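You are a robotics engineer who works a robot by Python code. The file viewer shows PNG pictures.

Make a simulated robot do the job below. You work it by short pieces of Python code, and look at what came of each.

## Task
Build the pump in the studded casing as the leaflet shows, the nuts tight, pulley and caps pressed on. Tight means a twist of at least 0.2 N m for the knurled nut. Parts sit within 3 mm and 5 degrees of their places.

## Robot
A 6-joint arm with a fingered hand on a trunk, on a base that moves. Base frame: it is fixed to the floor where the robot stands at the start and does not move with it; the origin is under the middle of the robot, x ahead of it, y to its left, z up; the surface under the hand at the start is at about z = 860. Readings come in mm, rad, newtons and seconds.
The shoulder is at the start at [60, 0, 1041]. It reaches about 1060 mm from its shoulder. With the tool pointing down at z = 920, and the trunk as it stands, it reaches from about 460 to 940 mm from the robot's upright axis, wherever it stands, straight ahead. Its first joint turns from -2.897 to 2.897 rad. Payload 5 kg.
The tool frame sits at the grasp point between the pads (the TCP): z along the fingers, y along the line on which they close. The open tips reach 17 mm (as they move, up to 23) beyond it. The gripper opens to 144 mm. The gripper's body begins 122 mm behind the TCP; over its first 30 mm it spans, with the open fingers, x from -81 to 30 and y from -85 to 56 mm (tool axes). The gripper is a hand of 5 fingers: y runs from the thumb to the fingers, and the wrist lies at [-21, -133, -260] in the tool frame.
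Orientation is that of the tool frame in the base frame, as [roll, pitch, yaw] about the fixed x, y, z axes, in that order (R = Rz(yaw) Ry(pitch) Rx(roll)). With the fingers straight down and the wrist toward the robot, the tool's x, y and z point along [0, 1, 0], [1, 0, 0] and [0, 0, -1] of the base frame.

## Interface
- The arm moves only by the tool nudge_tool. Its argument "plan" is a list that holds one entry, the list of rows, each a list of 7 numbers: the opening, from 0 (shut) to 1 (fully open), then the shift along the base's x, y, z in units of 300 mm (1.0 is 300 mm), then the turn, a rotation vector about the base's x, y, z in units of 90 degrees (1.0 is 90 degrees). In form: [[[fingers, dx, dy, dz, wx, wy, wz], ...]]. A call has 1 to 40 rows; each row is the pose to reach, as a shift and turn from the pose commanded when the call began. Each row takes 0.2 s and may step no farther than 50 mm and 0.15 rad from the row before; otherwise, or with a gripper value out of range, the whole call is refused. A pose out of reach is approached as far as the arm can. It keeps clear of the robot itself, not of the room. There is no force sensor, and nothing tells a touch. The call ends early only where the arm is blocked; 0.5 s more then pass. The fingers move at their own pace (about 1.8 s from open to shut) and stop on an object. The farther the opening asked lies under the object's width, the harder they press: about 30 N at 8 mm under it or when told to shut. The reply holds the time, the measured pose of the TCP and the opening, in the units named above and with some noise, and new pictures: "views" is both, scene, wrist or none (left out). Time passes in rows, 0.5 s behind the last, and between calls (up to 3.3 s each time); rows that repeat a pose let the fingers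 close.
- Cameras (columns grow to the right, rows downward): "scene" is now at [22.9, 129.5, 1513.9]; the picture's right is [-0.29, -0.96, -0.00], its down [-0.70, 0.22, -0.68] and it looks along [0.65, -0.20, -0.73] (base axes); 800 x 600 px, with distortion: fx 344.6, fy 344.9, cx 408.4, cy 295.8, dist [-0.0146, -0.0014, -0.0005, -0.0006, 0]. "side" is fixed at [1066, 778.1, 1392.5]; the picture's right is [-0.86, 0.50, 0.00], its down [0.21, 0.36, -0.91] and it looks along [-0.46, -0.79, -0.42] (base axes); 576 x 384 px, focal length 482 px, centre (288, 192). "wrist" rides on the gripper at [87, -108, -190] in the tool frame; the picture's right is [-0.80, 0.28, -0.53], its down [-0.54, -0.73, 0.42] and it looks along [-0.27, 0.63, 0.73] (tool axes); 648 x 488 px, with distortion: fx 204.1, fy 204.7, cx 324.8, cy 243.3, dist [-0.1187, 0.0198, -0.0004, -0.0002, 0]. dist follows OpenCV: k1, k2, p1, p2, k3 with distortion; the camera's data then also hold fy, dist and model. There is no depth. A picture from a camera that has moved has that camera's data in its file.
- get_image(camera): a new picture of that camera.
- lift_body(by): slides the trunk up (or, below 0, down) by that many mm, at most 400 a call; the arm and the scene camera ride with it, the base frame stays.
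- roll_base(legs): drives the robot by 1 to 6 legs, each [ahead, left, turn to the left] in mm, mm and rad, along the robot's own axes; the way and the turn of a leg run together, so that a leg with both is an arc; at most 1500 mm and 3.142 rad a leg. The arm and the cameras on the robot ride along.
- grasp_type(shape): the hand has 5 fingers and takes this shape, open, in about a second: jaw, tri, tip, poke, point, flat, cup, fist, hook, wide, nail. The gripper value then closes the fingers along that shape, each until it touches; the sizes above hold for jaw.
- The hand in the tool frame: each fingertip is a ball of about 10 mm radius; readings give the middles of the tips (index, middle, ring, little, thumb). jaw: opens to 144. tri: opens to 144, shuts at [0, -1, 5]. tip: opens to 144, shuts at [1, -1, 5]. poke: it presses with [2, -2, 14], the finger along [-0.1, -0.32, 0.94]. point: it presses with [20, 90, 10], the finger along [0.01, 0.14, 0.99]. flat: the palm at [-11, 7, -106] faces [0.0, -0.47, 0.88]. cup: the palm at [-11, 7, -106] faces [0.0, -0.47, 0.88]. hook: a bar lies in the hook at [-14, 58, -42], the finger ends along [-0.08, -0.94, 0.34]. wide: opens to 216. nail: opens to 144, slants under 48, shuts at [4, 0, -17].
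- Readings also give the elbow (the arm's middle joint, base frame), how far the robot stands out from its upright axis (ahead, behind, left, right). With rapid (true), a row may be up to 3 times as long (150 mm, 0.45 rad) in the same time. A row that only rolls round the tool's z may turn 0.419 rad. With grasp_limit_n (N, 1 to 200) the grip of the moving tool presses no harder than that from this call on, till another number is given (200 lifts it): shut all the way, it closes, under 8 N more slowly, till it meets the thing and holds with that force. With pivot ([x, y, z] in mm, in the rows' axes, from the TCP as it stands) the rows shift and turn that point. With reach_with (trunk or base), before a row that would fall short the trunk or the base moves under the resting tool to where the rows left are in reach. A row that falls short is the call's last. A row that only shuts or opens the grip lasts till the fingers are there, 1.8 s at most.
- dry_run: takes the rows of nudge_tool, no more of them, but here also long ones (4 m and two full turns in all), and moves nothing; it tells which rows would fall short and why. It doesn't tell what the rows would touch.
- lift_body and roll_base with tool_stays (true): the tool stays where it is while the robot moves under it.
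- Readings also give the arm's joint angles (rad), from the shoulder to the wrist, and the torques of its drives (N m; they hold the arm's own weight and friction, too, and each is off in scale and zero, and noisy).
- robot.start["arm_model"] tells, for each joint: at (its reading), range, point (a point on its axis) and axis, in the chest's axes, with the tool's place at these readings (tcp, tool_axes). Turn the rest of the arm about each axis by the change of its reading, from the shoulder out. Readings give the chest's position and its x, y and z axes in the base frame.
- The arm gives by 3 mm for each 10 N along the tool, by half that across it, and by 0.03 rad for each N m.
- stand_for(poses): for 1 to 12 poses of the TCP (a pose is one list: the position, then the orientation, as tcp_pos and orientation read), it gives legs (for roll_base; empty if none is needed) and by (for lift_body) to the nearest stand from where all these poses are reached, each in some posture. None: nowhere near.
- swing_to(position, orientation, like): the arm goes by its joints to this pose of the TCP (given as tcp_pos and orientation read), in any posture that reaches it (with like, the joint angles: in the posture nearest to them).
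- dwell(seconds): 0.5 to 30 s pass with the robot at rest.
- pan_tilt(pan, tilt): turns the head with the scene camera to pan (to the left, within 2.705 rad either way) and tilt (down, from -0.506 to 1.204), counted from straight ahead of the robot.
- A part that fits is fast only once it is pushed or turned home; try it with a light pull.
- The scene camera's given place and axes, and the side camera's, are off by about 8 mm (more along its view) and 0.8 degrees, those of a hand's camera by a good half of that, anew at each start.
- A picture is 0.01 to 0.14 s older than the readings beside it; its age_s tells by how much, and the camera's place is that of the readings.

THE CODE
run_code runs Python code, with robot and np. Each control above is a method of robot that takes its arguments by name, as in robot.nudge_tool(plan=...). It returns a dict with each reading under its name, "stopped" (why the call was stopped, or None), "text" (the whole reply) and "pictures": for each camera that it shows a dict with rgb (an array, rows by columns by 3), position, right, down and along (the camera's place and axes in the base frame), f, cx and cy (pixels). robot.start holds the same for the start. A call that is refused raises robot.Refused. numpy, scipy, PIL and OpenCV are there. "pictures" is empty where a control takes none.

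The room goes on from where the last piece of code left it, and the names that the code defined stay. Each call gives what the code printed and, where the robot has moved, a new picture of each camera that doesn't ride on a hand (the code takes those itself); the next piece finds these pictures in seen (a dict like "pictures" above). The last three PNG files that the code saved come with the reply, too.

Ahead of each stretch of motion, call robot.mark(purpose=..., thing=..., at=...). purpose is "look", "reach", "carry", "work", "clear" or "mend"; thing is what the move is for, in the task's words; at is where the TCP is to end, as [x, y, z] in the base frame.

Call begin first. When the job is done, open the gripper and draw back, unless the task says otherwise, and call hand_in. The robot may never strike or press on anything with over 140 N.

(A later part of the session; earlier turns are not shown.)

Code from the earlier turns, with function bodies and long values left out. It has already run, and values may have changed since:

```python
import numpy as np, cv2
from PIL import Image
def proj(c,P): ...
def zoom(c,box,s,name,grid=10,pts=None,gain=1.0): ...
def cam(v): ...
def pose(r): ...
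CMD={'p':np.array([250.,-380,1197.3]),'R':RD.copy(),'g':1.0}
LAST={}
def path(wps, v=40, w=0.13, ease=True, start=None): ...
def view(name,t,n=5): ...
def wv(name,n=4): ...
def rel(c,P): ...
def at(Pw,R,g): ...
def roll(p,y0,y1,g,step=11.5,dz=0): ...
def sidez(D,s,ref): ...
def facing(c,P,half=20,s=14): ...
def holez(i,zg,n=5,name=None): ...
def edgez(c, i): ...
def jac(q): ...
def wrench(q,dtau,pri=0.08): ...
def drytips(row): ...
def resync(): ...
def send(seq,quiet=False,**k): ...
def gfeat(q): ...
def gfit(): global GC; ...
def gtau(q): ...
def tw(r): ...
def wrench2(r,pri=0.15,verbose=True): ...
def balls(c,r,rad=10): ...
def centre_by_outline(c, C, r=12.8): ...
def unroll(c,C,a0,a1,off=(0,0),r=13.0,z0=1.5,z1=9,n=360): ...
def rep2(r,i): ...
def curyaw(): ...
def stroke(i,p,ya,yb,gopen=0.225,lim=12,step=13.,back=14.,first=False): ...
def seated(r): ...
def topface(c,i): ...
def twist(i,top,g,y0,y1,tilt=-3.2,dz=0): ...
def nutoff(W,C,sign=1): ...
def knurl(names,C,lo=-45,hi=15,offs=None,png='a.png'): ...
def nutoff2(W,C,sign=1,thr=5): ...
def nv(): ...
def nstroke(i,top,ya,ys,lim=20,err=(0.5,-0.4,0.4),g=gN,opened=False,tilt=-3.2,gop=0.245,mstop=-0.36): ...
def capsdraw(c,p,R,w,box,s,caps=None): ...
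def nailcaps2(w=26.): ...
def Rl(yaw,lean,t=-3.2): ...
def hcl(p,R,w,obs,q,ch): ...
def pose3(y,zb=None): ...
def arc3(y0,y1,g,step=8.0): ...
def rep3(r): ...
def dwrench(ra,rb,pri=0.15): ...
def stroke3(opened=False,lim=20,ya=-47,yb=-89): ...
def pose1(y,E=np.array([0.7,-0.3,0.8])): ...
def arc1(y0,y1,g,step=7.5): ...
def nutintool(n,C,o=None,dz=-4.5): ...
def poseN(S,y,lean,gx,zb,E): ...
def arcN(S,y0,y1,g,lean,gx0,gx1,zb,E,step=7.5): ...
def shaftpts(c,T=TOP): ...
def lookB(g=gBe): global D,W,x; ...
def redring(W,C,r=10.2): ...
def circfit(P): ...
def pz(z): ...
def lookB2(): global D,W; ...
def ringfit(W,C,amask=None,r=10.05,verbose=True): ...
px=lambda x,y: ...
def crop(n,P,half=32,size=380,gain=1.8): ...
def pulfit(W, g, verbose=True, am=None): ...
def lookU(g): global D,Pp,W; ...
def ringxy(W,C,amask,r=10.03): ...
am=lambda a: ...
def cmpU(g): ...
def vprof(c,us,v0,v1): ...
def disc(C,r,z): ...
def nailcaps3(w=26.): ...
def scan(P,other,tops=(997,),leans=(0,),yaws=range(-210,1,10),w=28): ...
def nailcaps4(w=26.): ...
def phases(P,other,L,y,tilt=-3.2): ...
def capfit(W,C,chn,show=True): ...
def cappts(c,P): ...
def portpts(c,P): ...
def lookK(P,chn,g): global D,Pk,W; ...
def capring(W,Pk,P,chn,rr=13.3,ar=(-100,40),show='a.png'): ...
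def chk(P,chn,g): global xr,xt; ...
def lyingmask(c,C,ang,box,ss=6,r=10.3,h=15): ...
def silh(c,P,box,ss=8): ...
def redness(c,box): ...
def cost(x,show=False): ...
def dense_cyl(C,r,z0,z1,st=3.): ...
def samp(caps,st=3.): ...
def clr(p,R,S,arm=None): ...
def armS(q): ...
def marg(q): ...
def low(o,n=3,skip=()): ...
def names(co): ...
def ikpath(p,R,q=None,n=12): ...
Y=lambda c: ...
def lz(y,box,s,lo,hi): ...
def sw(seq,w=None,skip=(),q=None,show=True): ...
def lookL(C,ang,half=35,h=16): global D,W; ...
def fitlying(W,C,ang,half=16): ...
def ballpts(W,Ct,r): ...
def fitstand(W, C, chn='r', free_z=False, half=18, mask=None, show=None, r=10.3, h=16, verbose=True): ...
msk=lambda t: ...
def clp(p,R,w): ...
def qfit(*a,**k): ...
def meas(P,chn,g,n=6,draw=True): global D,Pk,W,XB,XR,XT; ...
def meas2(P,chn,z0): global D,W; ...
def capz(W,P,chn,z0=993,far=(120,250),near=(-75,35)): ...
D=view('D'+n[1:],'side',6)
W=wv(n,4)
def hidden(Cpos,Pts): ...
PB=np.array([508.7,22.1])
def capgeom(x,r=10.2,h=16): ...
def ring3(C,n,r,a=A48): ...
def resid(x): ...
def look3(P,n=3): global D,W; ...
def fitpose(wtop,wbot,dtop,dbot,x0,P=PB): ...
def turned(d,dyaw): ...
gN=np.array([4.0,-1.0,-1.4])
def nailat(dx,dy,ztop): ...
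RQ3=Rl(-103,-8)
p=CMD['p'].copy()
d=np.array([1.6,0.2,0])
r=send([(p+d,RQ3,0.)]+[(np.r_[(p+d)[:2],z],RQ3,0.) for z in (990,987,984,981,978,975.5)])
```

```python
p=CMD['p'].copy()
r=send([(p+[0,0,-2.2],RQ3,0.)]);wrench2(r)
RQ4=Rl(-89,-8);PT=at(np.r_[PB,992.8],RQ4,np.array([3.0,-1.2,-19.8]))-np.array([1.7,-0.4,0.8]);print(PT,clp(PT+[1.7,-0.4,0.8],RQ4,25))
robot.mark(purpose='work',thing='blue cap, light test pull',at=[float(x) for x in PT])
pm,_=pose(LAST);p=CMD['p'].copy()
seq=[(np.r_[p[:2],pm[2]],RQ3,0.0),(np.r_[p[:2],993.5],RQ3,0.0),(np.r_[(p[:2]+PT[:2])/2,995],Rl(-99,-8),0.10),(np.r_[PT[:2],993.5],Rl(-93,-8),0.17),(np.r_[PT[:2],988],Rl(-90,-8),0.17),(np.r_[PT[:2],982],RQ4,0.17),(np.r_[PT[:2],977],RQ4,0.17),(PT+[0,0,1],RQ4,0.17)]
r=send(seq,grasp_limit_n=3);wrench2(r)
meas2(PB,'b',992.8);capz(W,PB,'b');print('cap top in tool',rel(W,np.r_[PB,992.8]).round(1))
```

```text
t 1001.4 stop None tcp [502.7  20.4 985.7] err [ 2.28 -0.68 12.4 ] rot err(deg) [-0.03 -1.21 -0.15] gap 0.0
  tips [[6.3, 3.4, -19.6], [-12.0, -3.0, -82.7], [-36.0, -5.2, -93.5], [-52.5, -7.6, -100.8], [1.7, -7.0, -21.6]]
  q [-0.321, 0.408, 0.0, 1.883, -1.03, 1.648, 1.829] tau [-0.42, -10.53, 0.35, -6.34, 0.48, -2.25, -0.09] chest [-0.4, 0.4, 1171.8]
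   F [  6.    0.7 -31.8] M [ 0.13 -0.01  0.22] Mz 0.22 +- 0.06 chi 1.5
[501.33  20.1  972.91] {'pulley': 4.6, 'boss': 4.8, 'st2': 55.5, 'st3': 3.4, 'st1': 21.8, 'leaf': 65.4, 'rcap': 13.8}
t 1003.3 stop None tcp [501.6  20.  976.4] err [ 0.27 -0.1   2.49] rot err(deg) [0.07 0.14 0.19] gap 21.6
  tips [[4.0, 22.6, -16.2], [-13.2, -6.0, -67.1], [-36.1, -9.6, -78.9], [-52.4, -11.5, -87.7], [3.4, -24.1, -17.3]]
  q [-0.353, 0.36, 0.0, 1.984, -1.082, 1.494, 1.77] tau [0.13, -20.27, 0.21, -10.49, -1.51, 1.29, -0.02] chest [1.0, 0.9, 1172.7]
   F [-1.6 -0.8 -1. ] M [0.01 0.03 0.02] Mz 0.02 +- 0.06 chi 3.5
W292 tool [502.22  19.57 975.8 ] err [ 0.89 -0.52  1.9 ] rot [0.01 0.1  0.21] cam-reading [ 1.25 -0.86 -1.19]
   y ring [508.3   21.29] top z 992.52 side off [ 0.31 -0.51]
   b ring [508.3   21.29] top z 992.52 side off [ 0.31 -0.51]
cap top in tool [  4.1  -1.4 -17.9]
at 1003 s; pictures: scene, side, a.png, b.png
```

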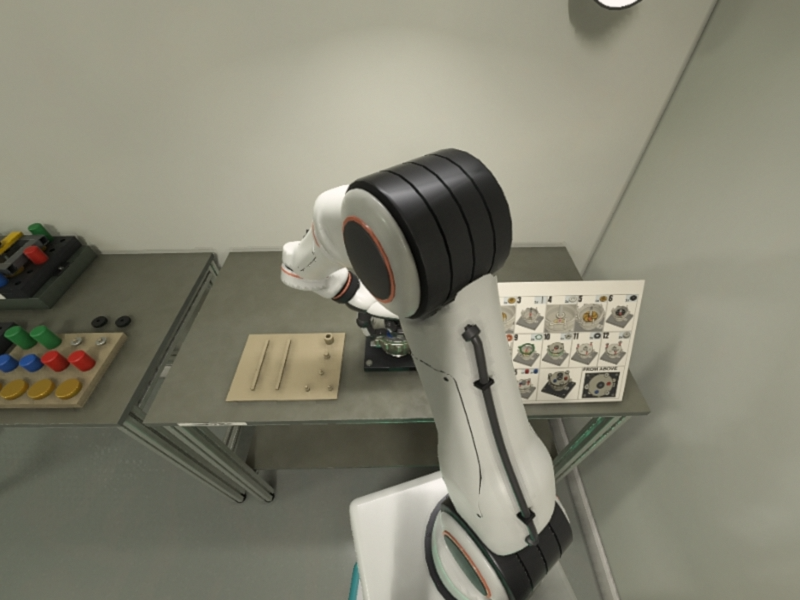

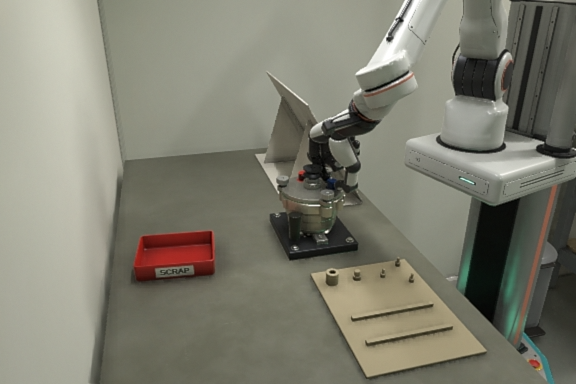

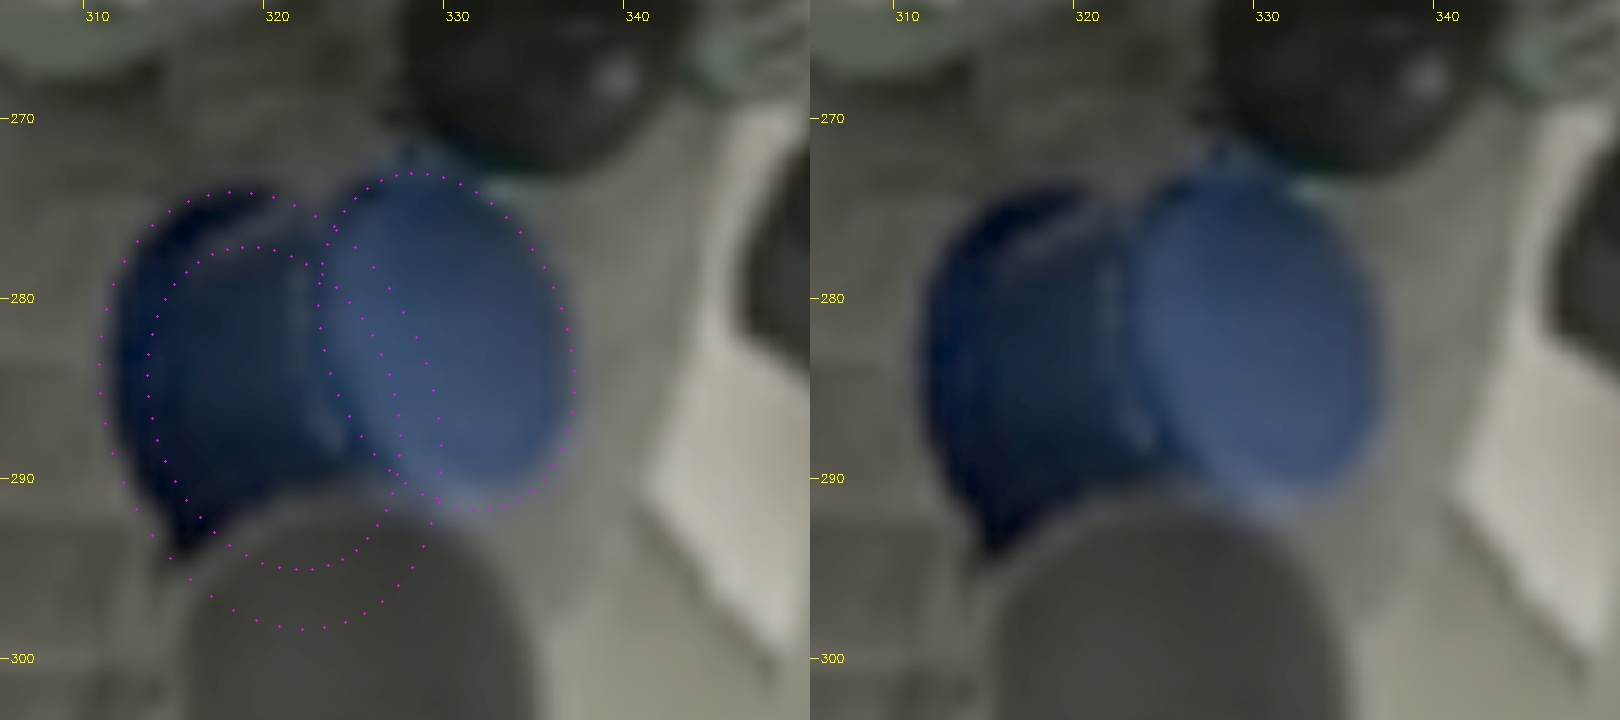

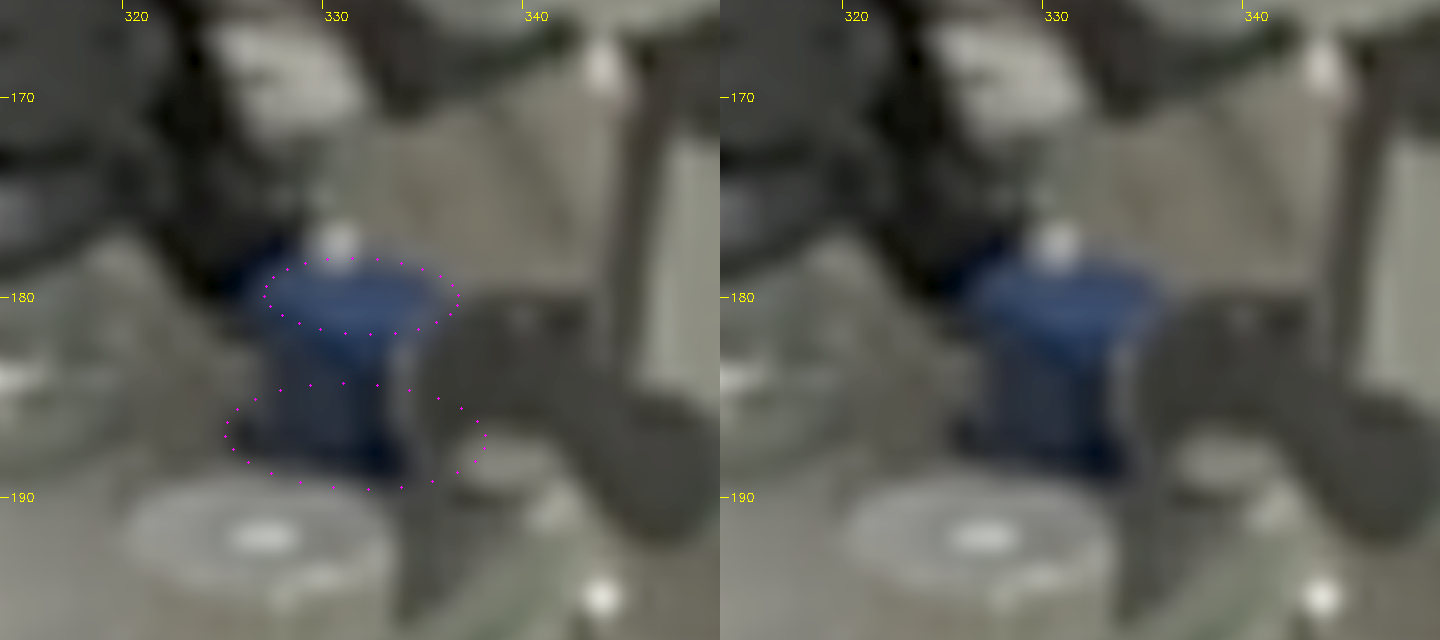

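```python
p=CMD['p']+[0.6,0,-2.0]
r=send([(p+[0,0,2],RQ4,0.135),(p,RQ4,0.135),(p,RQ4,0.135),(p,RQ4,0.09),(p,RQ4,0.07),(p,RQ4,0.07)],grasp_limit_n=3);wrench2(r);pa=pose(r)[0]
r=send([(p+[0,0,2],RQ4,0.07),(p+[0,0,4],RQ4,0.07),(p+[0,0,6],RQ4,0.07)]);wrench2(r);print('rose',pose(r)[0]-pa)
Db=D
meas2(PB,'b',992.8);capz(W,PB,'b')
u=proj(D,np.r_[PB,988]);db=(u[0]-14,u[1]-14,u[0]+14,u[1]+14);Image.fromarray(np.hstack([zoom(Db,db,26,None,gain=1.7),zoom(D,db,26,None,gain=1.7)])).save('c.png')
```

```text
t 1004.6 stop None tcp [502.2  21.2 973. ] err [0.27 1.1  1.09] rot err(deg) [0.07 0.14 0.19] gap 17.9
  tips [[3.5, 19.0, -17.4], [-12.5, -4.5, -74.6], [-35.0, -9.5, -86.1], [-51.5, -10.2, -94.2], [3.0, -18.0, -17.6]]
  q [-0.353, 0.367, 0.0, 1.984, -1.08, 1.489, 1.775] tau [-0.32, -20.82, 0.08, -11.04, -1.96, 1.1, 0.05] chest [0.9, 1.0, 1172.6]
   F [-0.3 -0.8 -0.1] M [-0.12  0.02  0.06] Mz 0.06 +- 0.06 chi 3.4
t 1005.5 stop None tcp [502.2  19.7 977.6] err [ 0.27 -0.4  -0.31] rot err(deg) [0.07 0.14 0.19] gap 16.9
  tips [[4.3, 19.2, -16.5], [-12.5, -4.5, -74.6], [-35.0, -9.5, -86.1], [-51.5, -10.2, -94.2], [3.0, -18.0, -17.6]]
  q [-0.353, 0.358, 0.0, 1.983, -1.082, 1.499, 1.765] tau [-0.25, -21.65, 0.36, -11.02, -1.78, 1.17, 0.1] chest [1.0, 0.9, 1172.6]
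   F [-0.7 -0.4  0.7] M [-0.04  0.01 -0.03] Mz -0.03 +- 0.06 chi 1.5
rose [ 0.  -1.5  4.6]
W293 tool [502.64  20.99 977.56] err [ 0.71  0.89 -0.35] rot [0.04 0.14 0.17] cam-reading [ 0.88  2.57 -0.09]
   y ring [508.56  23.07] top z 992.51 side off [ 0.37 -0.32]
   b ring [508.56  23.07] top z 992.51 side off [ 0.37 -0.32]
at 1005 s; pictures: scene, side, a.png, b.png, c.png
```

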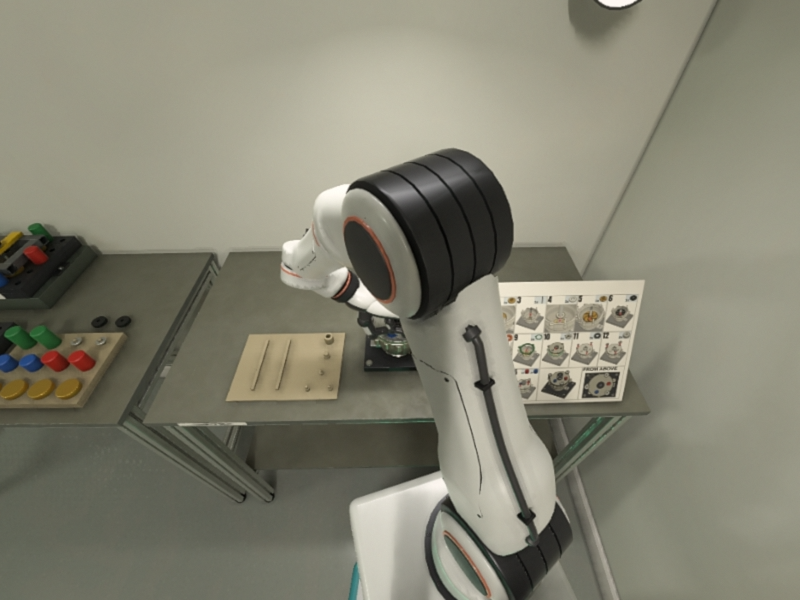

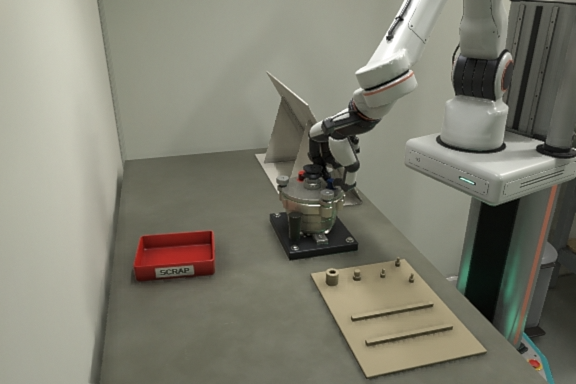

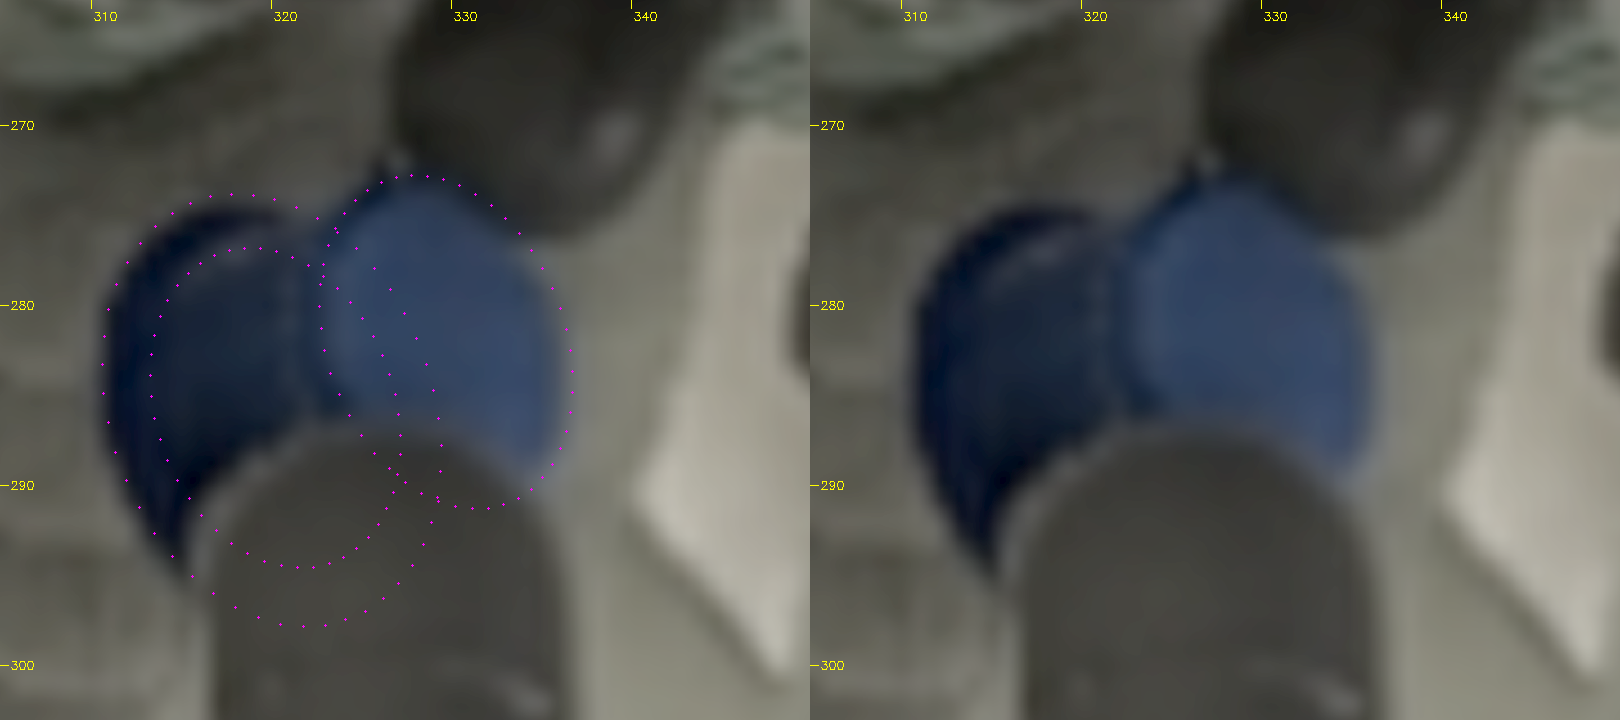

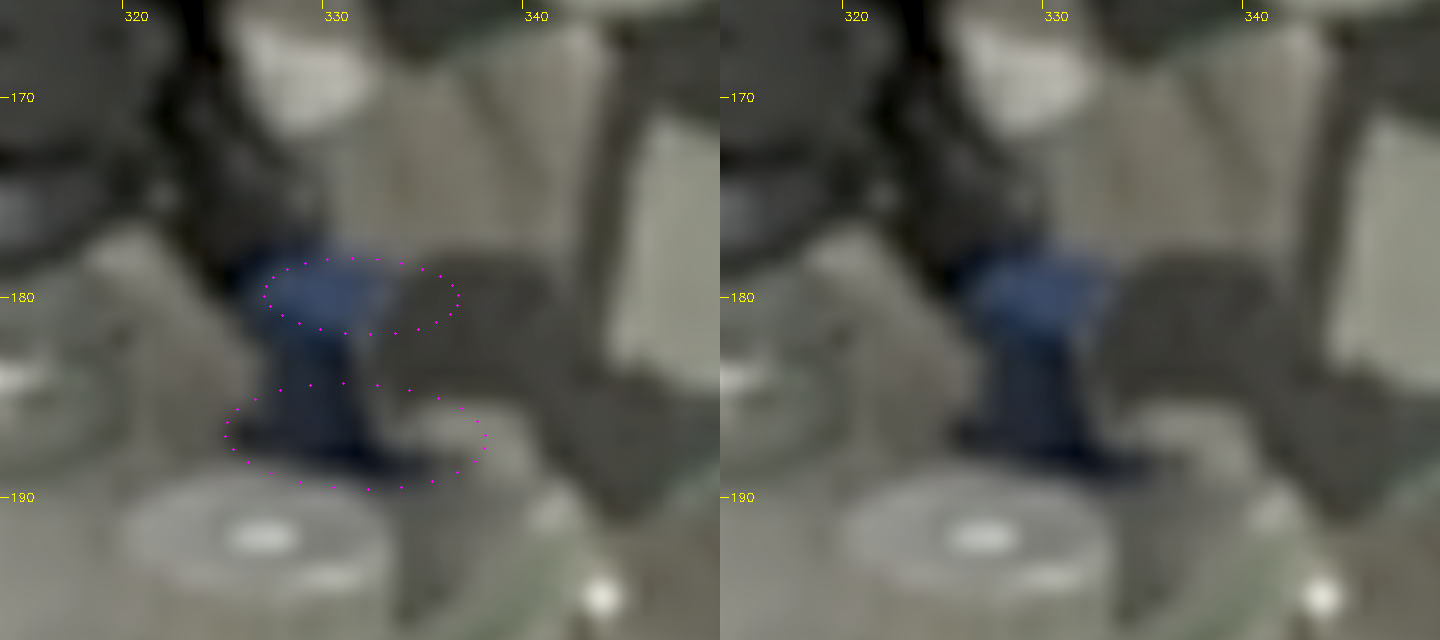

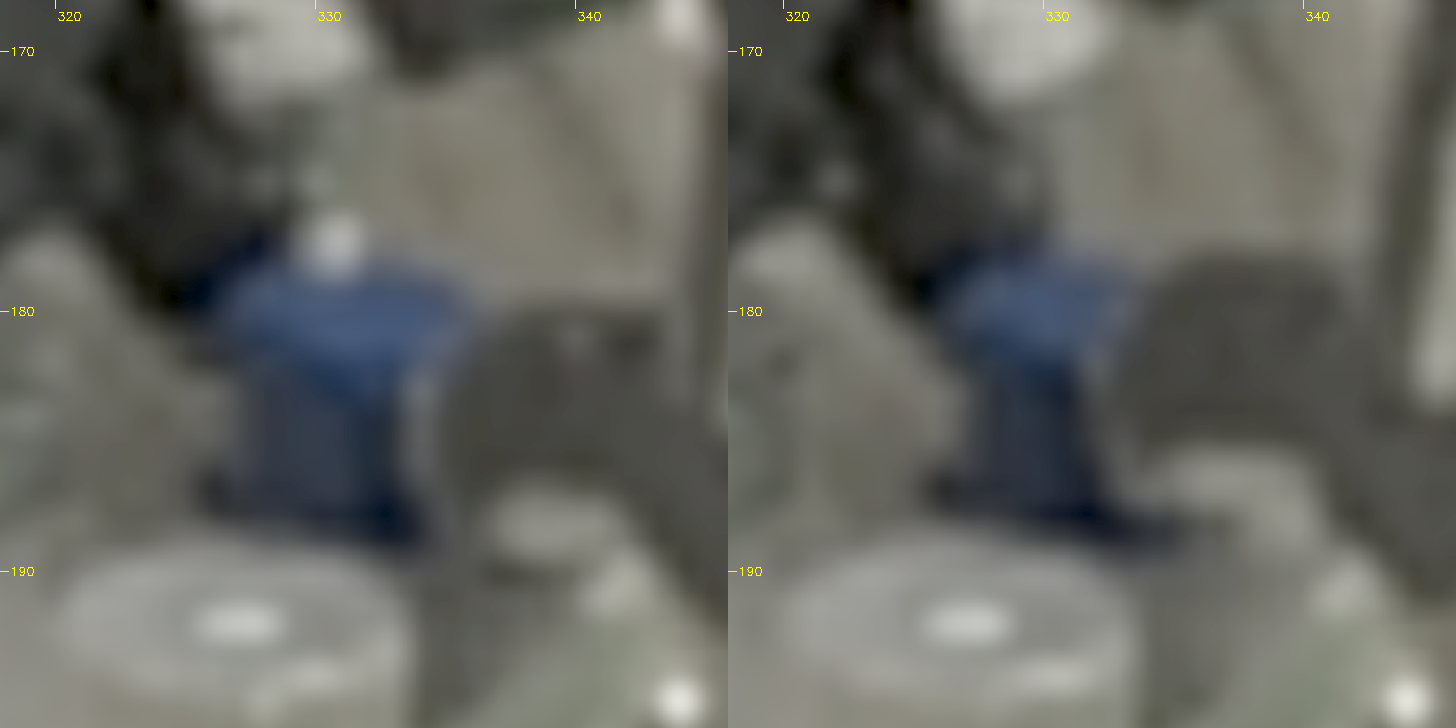

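```python
p=CMD['p'].copy();RE=Rl(-89,-8);PE=np.array([505.,120,1100])
robot.mark(purpose='clear',thing='pump',at=[float(x) for x in PE])
seq=[(p,RQ4,0.16),(p+[0,0,6],RQ4,0.165),(p+[-1.5,0,16],RQ4,0.17),(p+[-3,0,30],RQ4,0.18)]
seq+=path([(p+[-4,6,58],None,0.3),((500,60,1075),RE,0.65),(PE,RE,1.0)],v=26,start=seq[-1])[1:]
sw(seq[1:])
r=send(seq,grasp_limit_n=200);wrench2(r)
n=nv();W=wv(n,10);D=view('D'+n[1:],'side',10);S=view('S'+n[1:],'scene',10)
u=proj(W,np.array([543,-2,970.]));print(u);zoom(W,(u[0]-85,u[1]-75,u[0]+85,u[1]+75),7,'a.png',gain=1.3,grid=20)
u=proj(D,np.array([543,-2,955.]));zoom(D,(u[0]-55,u[1]-50,u[0]+55,u[1]+55),10,'b.png',gain=1.3)
u=proj(S,np.array([543,-2,960.]));zoom(S,(u[0]-60,u[1]-50,u[0]+270,u[1]+90),5,'c.png',gain=1.1,grid=20)
```

```text
11 rows {'pump': (3.8, 3, 0), 'leaf': (63.7, 5, 3), 'plate': (99.0, 3, 0), 'bolt': (99.0, 0, 0), 'lbase': (99.0, 0, 0), 'tray': (99.0, 0, 0), 'table': (128.9, 0, 0)} step 0.07 margin 0.58 q [-0.53  0.3   0.    1.72 -1.18  1.96  1.51]
t 1009.0 stop None tcp [ 504.7  120.5 1100.6] err [-0.3  0.5  0.6] rot err(deg) [ 0.07 -0.09  0.08] gap 88.5
  tips [[0.0, 61.8, 6.0], [-12.1, -5.5, -66.7], [-35.9, -9.4, -78.1], [-50.7, -11.9, -87.8], [-3.3, -62.4, 3.6]]
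  q [-0.531, 0.297, 0.0, 1.726, -1.178, 1.962, 1.506] tau [-0.31, -22.15, 0.02, -13.01, -1.8, 0.28, 0.01] chest [0.9, 1.2, 1172.6]
   F [-0.2  0.2 -0.6] M [0.07 0.02 0.07] Mz 0.07 +- 0.06 chi 1.5
W294 tool [ 504.94  119.97 1100.34] err [-0.06 -0.03  0.34] rot [ 0.11 -0.12  0.1 ] cam-reading [ 0.49 -1.07 -0.53]
[283.19 239.67]
at 1010 s; pictures: scene, side, a.png, b.png, c.png
```

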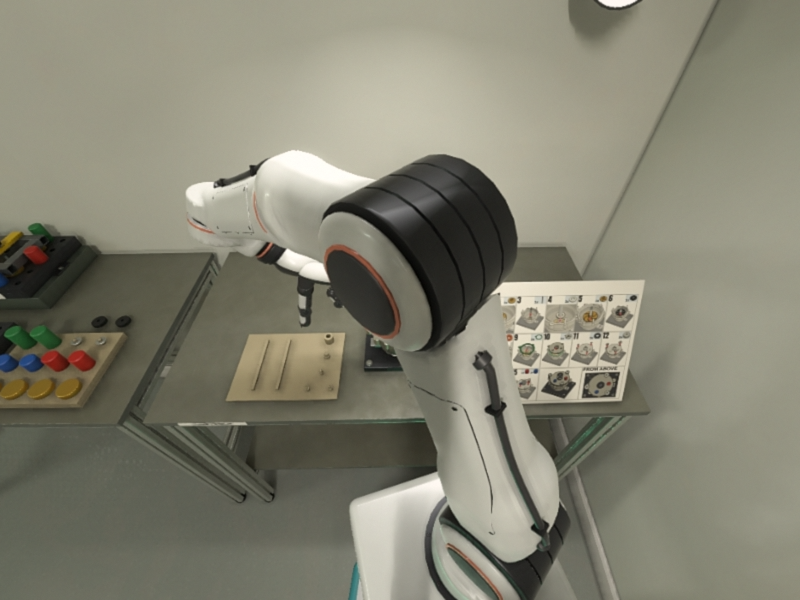

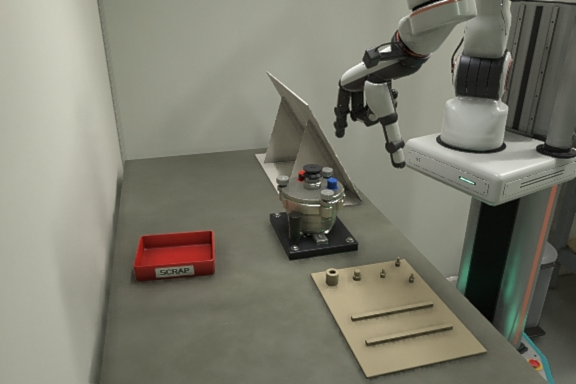

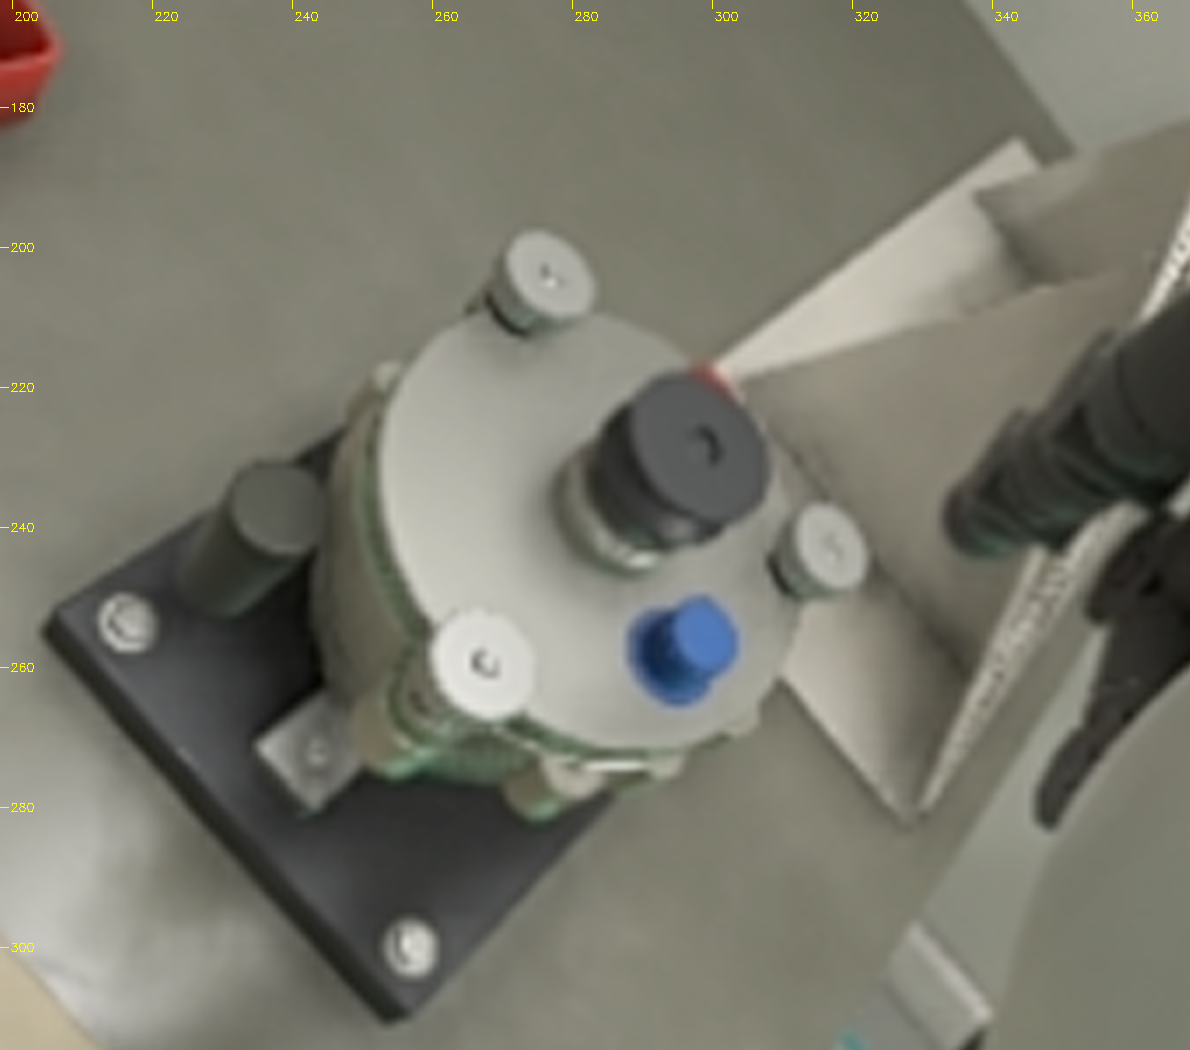

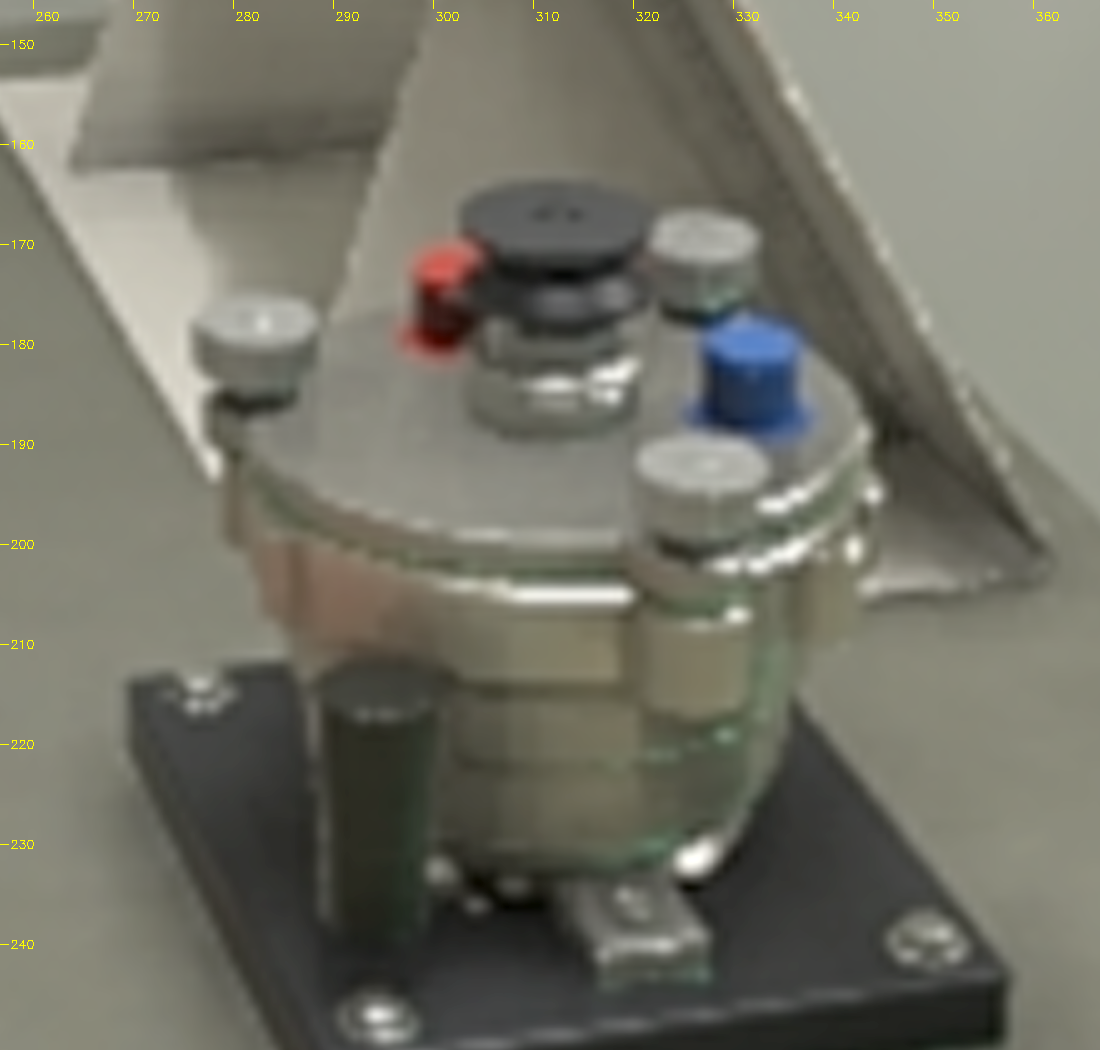

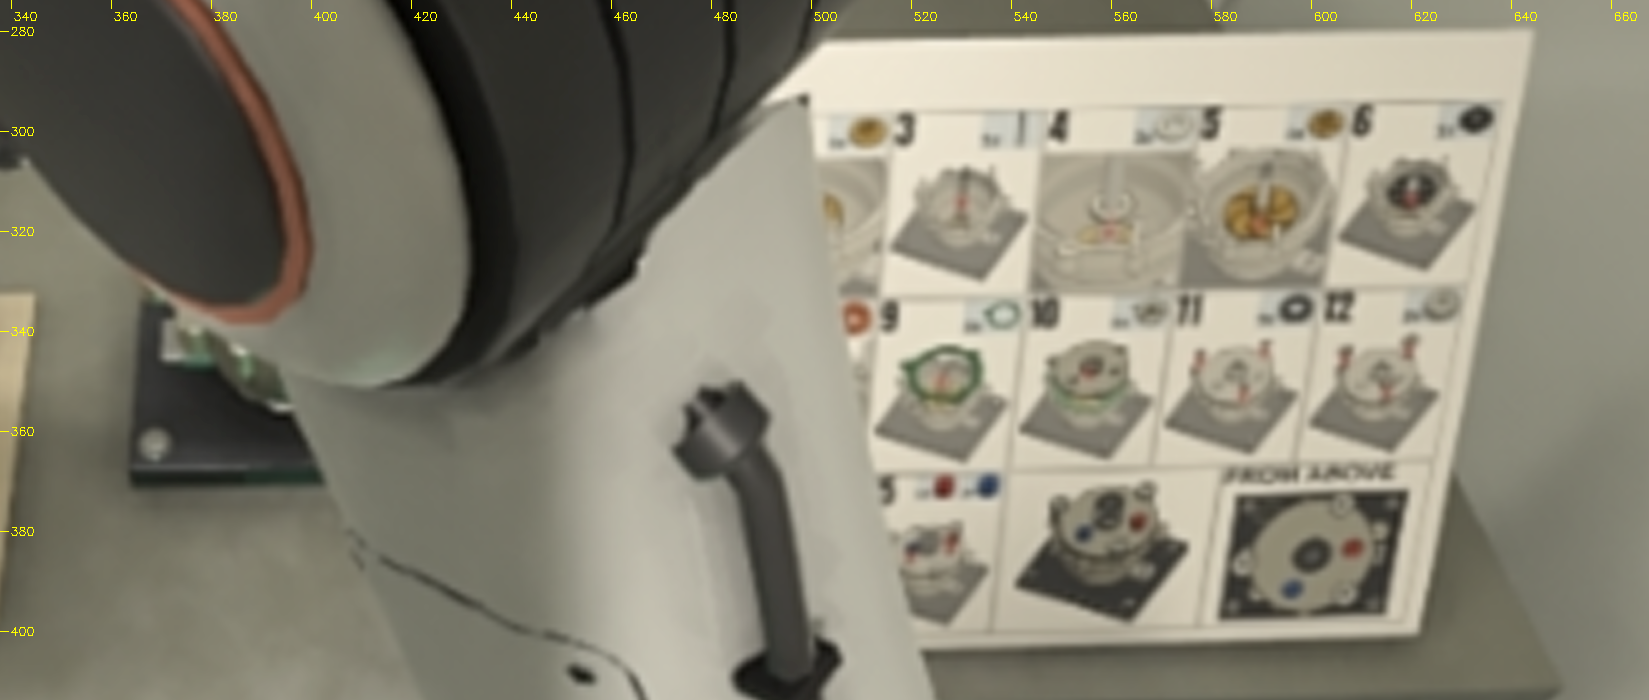

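```python
def shift(a,b,box):
    A_=Y(a)[box[1]:box[3],box[0]:box[2]].astype(np.float32);B_=Y(b)[box[1]:box[3],box[0]:box[2]].astype(np.float32)
    M_=np.eye(2,3,dtype=np.float32)
    try: cc,M_=cv2.findTransformECC(A_,B_,M_,cv2.MOTION_TRANSLATION,(3,60,1e-5),None,1);return M_[:,2].round(2),round(cc,3)
    except Exception as e: return 'n/a'
for nm_,bx in dict(pulley=(303,160,322,174),st1=(319,189,335,203),st2=(273,172,291,189),st3=(322,163,336,177),redcap=(294,166,304,183)).items(): print(nm_,shift(cam('D279'),D,bx))
D0=robot.start['pictures']['side']
Image.fromarray(np.hstack([D0['rgb'],D['rgb']])).resize((1728,576),Image.BICUBIC).save('a.png')
print('leaflet',shift(D0,D,(255,65,300,120)),'tray',shift(D0,D,(130,225,220,285)))
capz(W,PB,'b')
```

```text
pulley (array([-0.08, -0.02], dtype=float32), 0.993)
st1 (array([-0.19,  0.  ], dtype=float32), 0.97)
st2 (array([ 0.02, -0.04], dtype=float32), 0.991)
st3 (array([ 0.01, -0.04], dtype=float32), 0.997)
redcap (array([ 0.04, -0.02], dtype=float32), 0.999)
leaflet (array([-0.09,  0.04], dtype=float32), 0.994) tray (array([0.02, 0.01], dtype=float32), 0.982)
   y ring [509.08  22.33] top z 992.89 side off [-0.05  0.05]
   b ring [509.08  22.33] top z 992.89 side off [-0.05  0.05]
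at 1010 s; pictures: a.png
```

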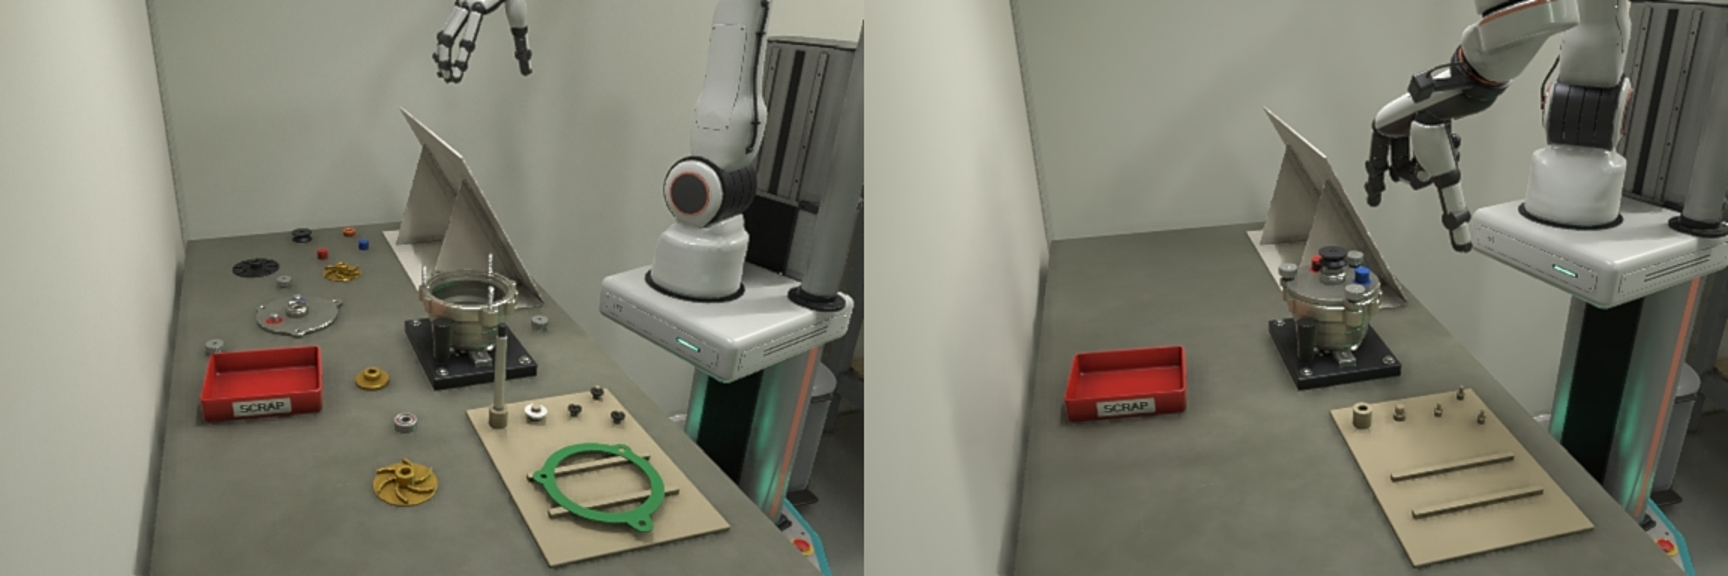

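Request:
hand_in()

```text
Handed in.
```

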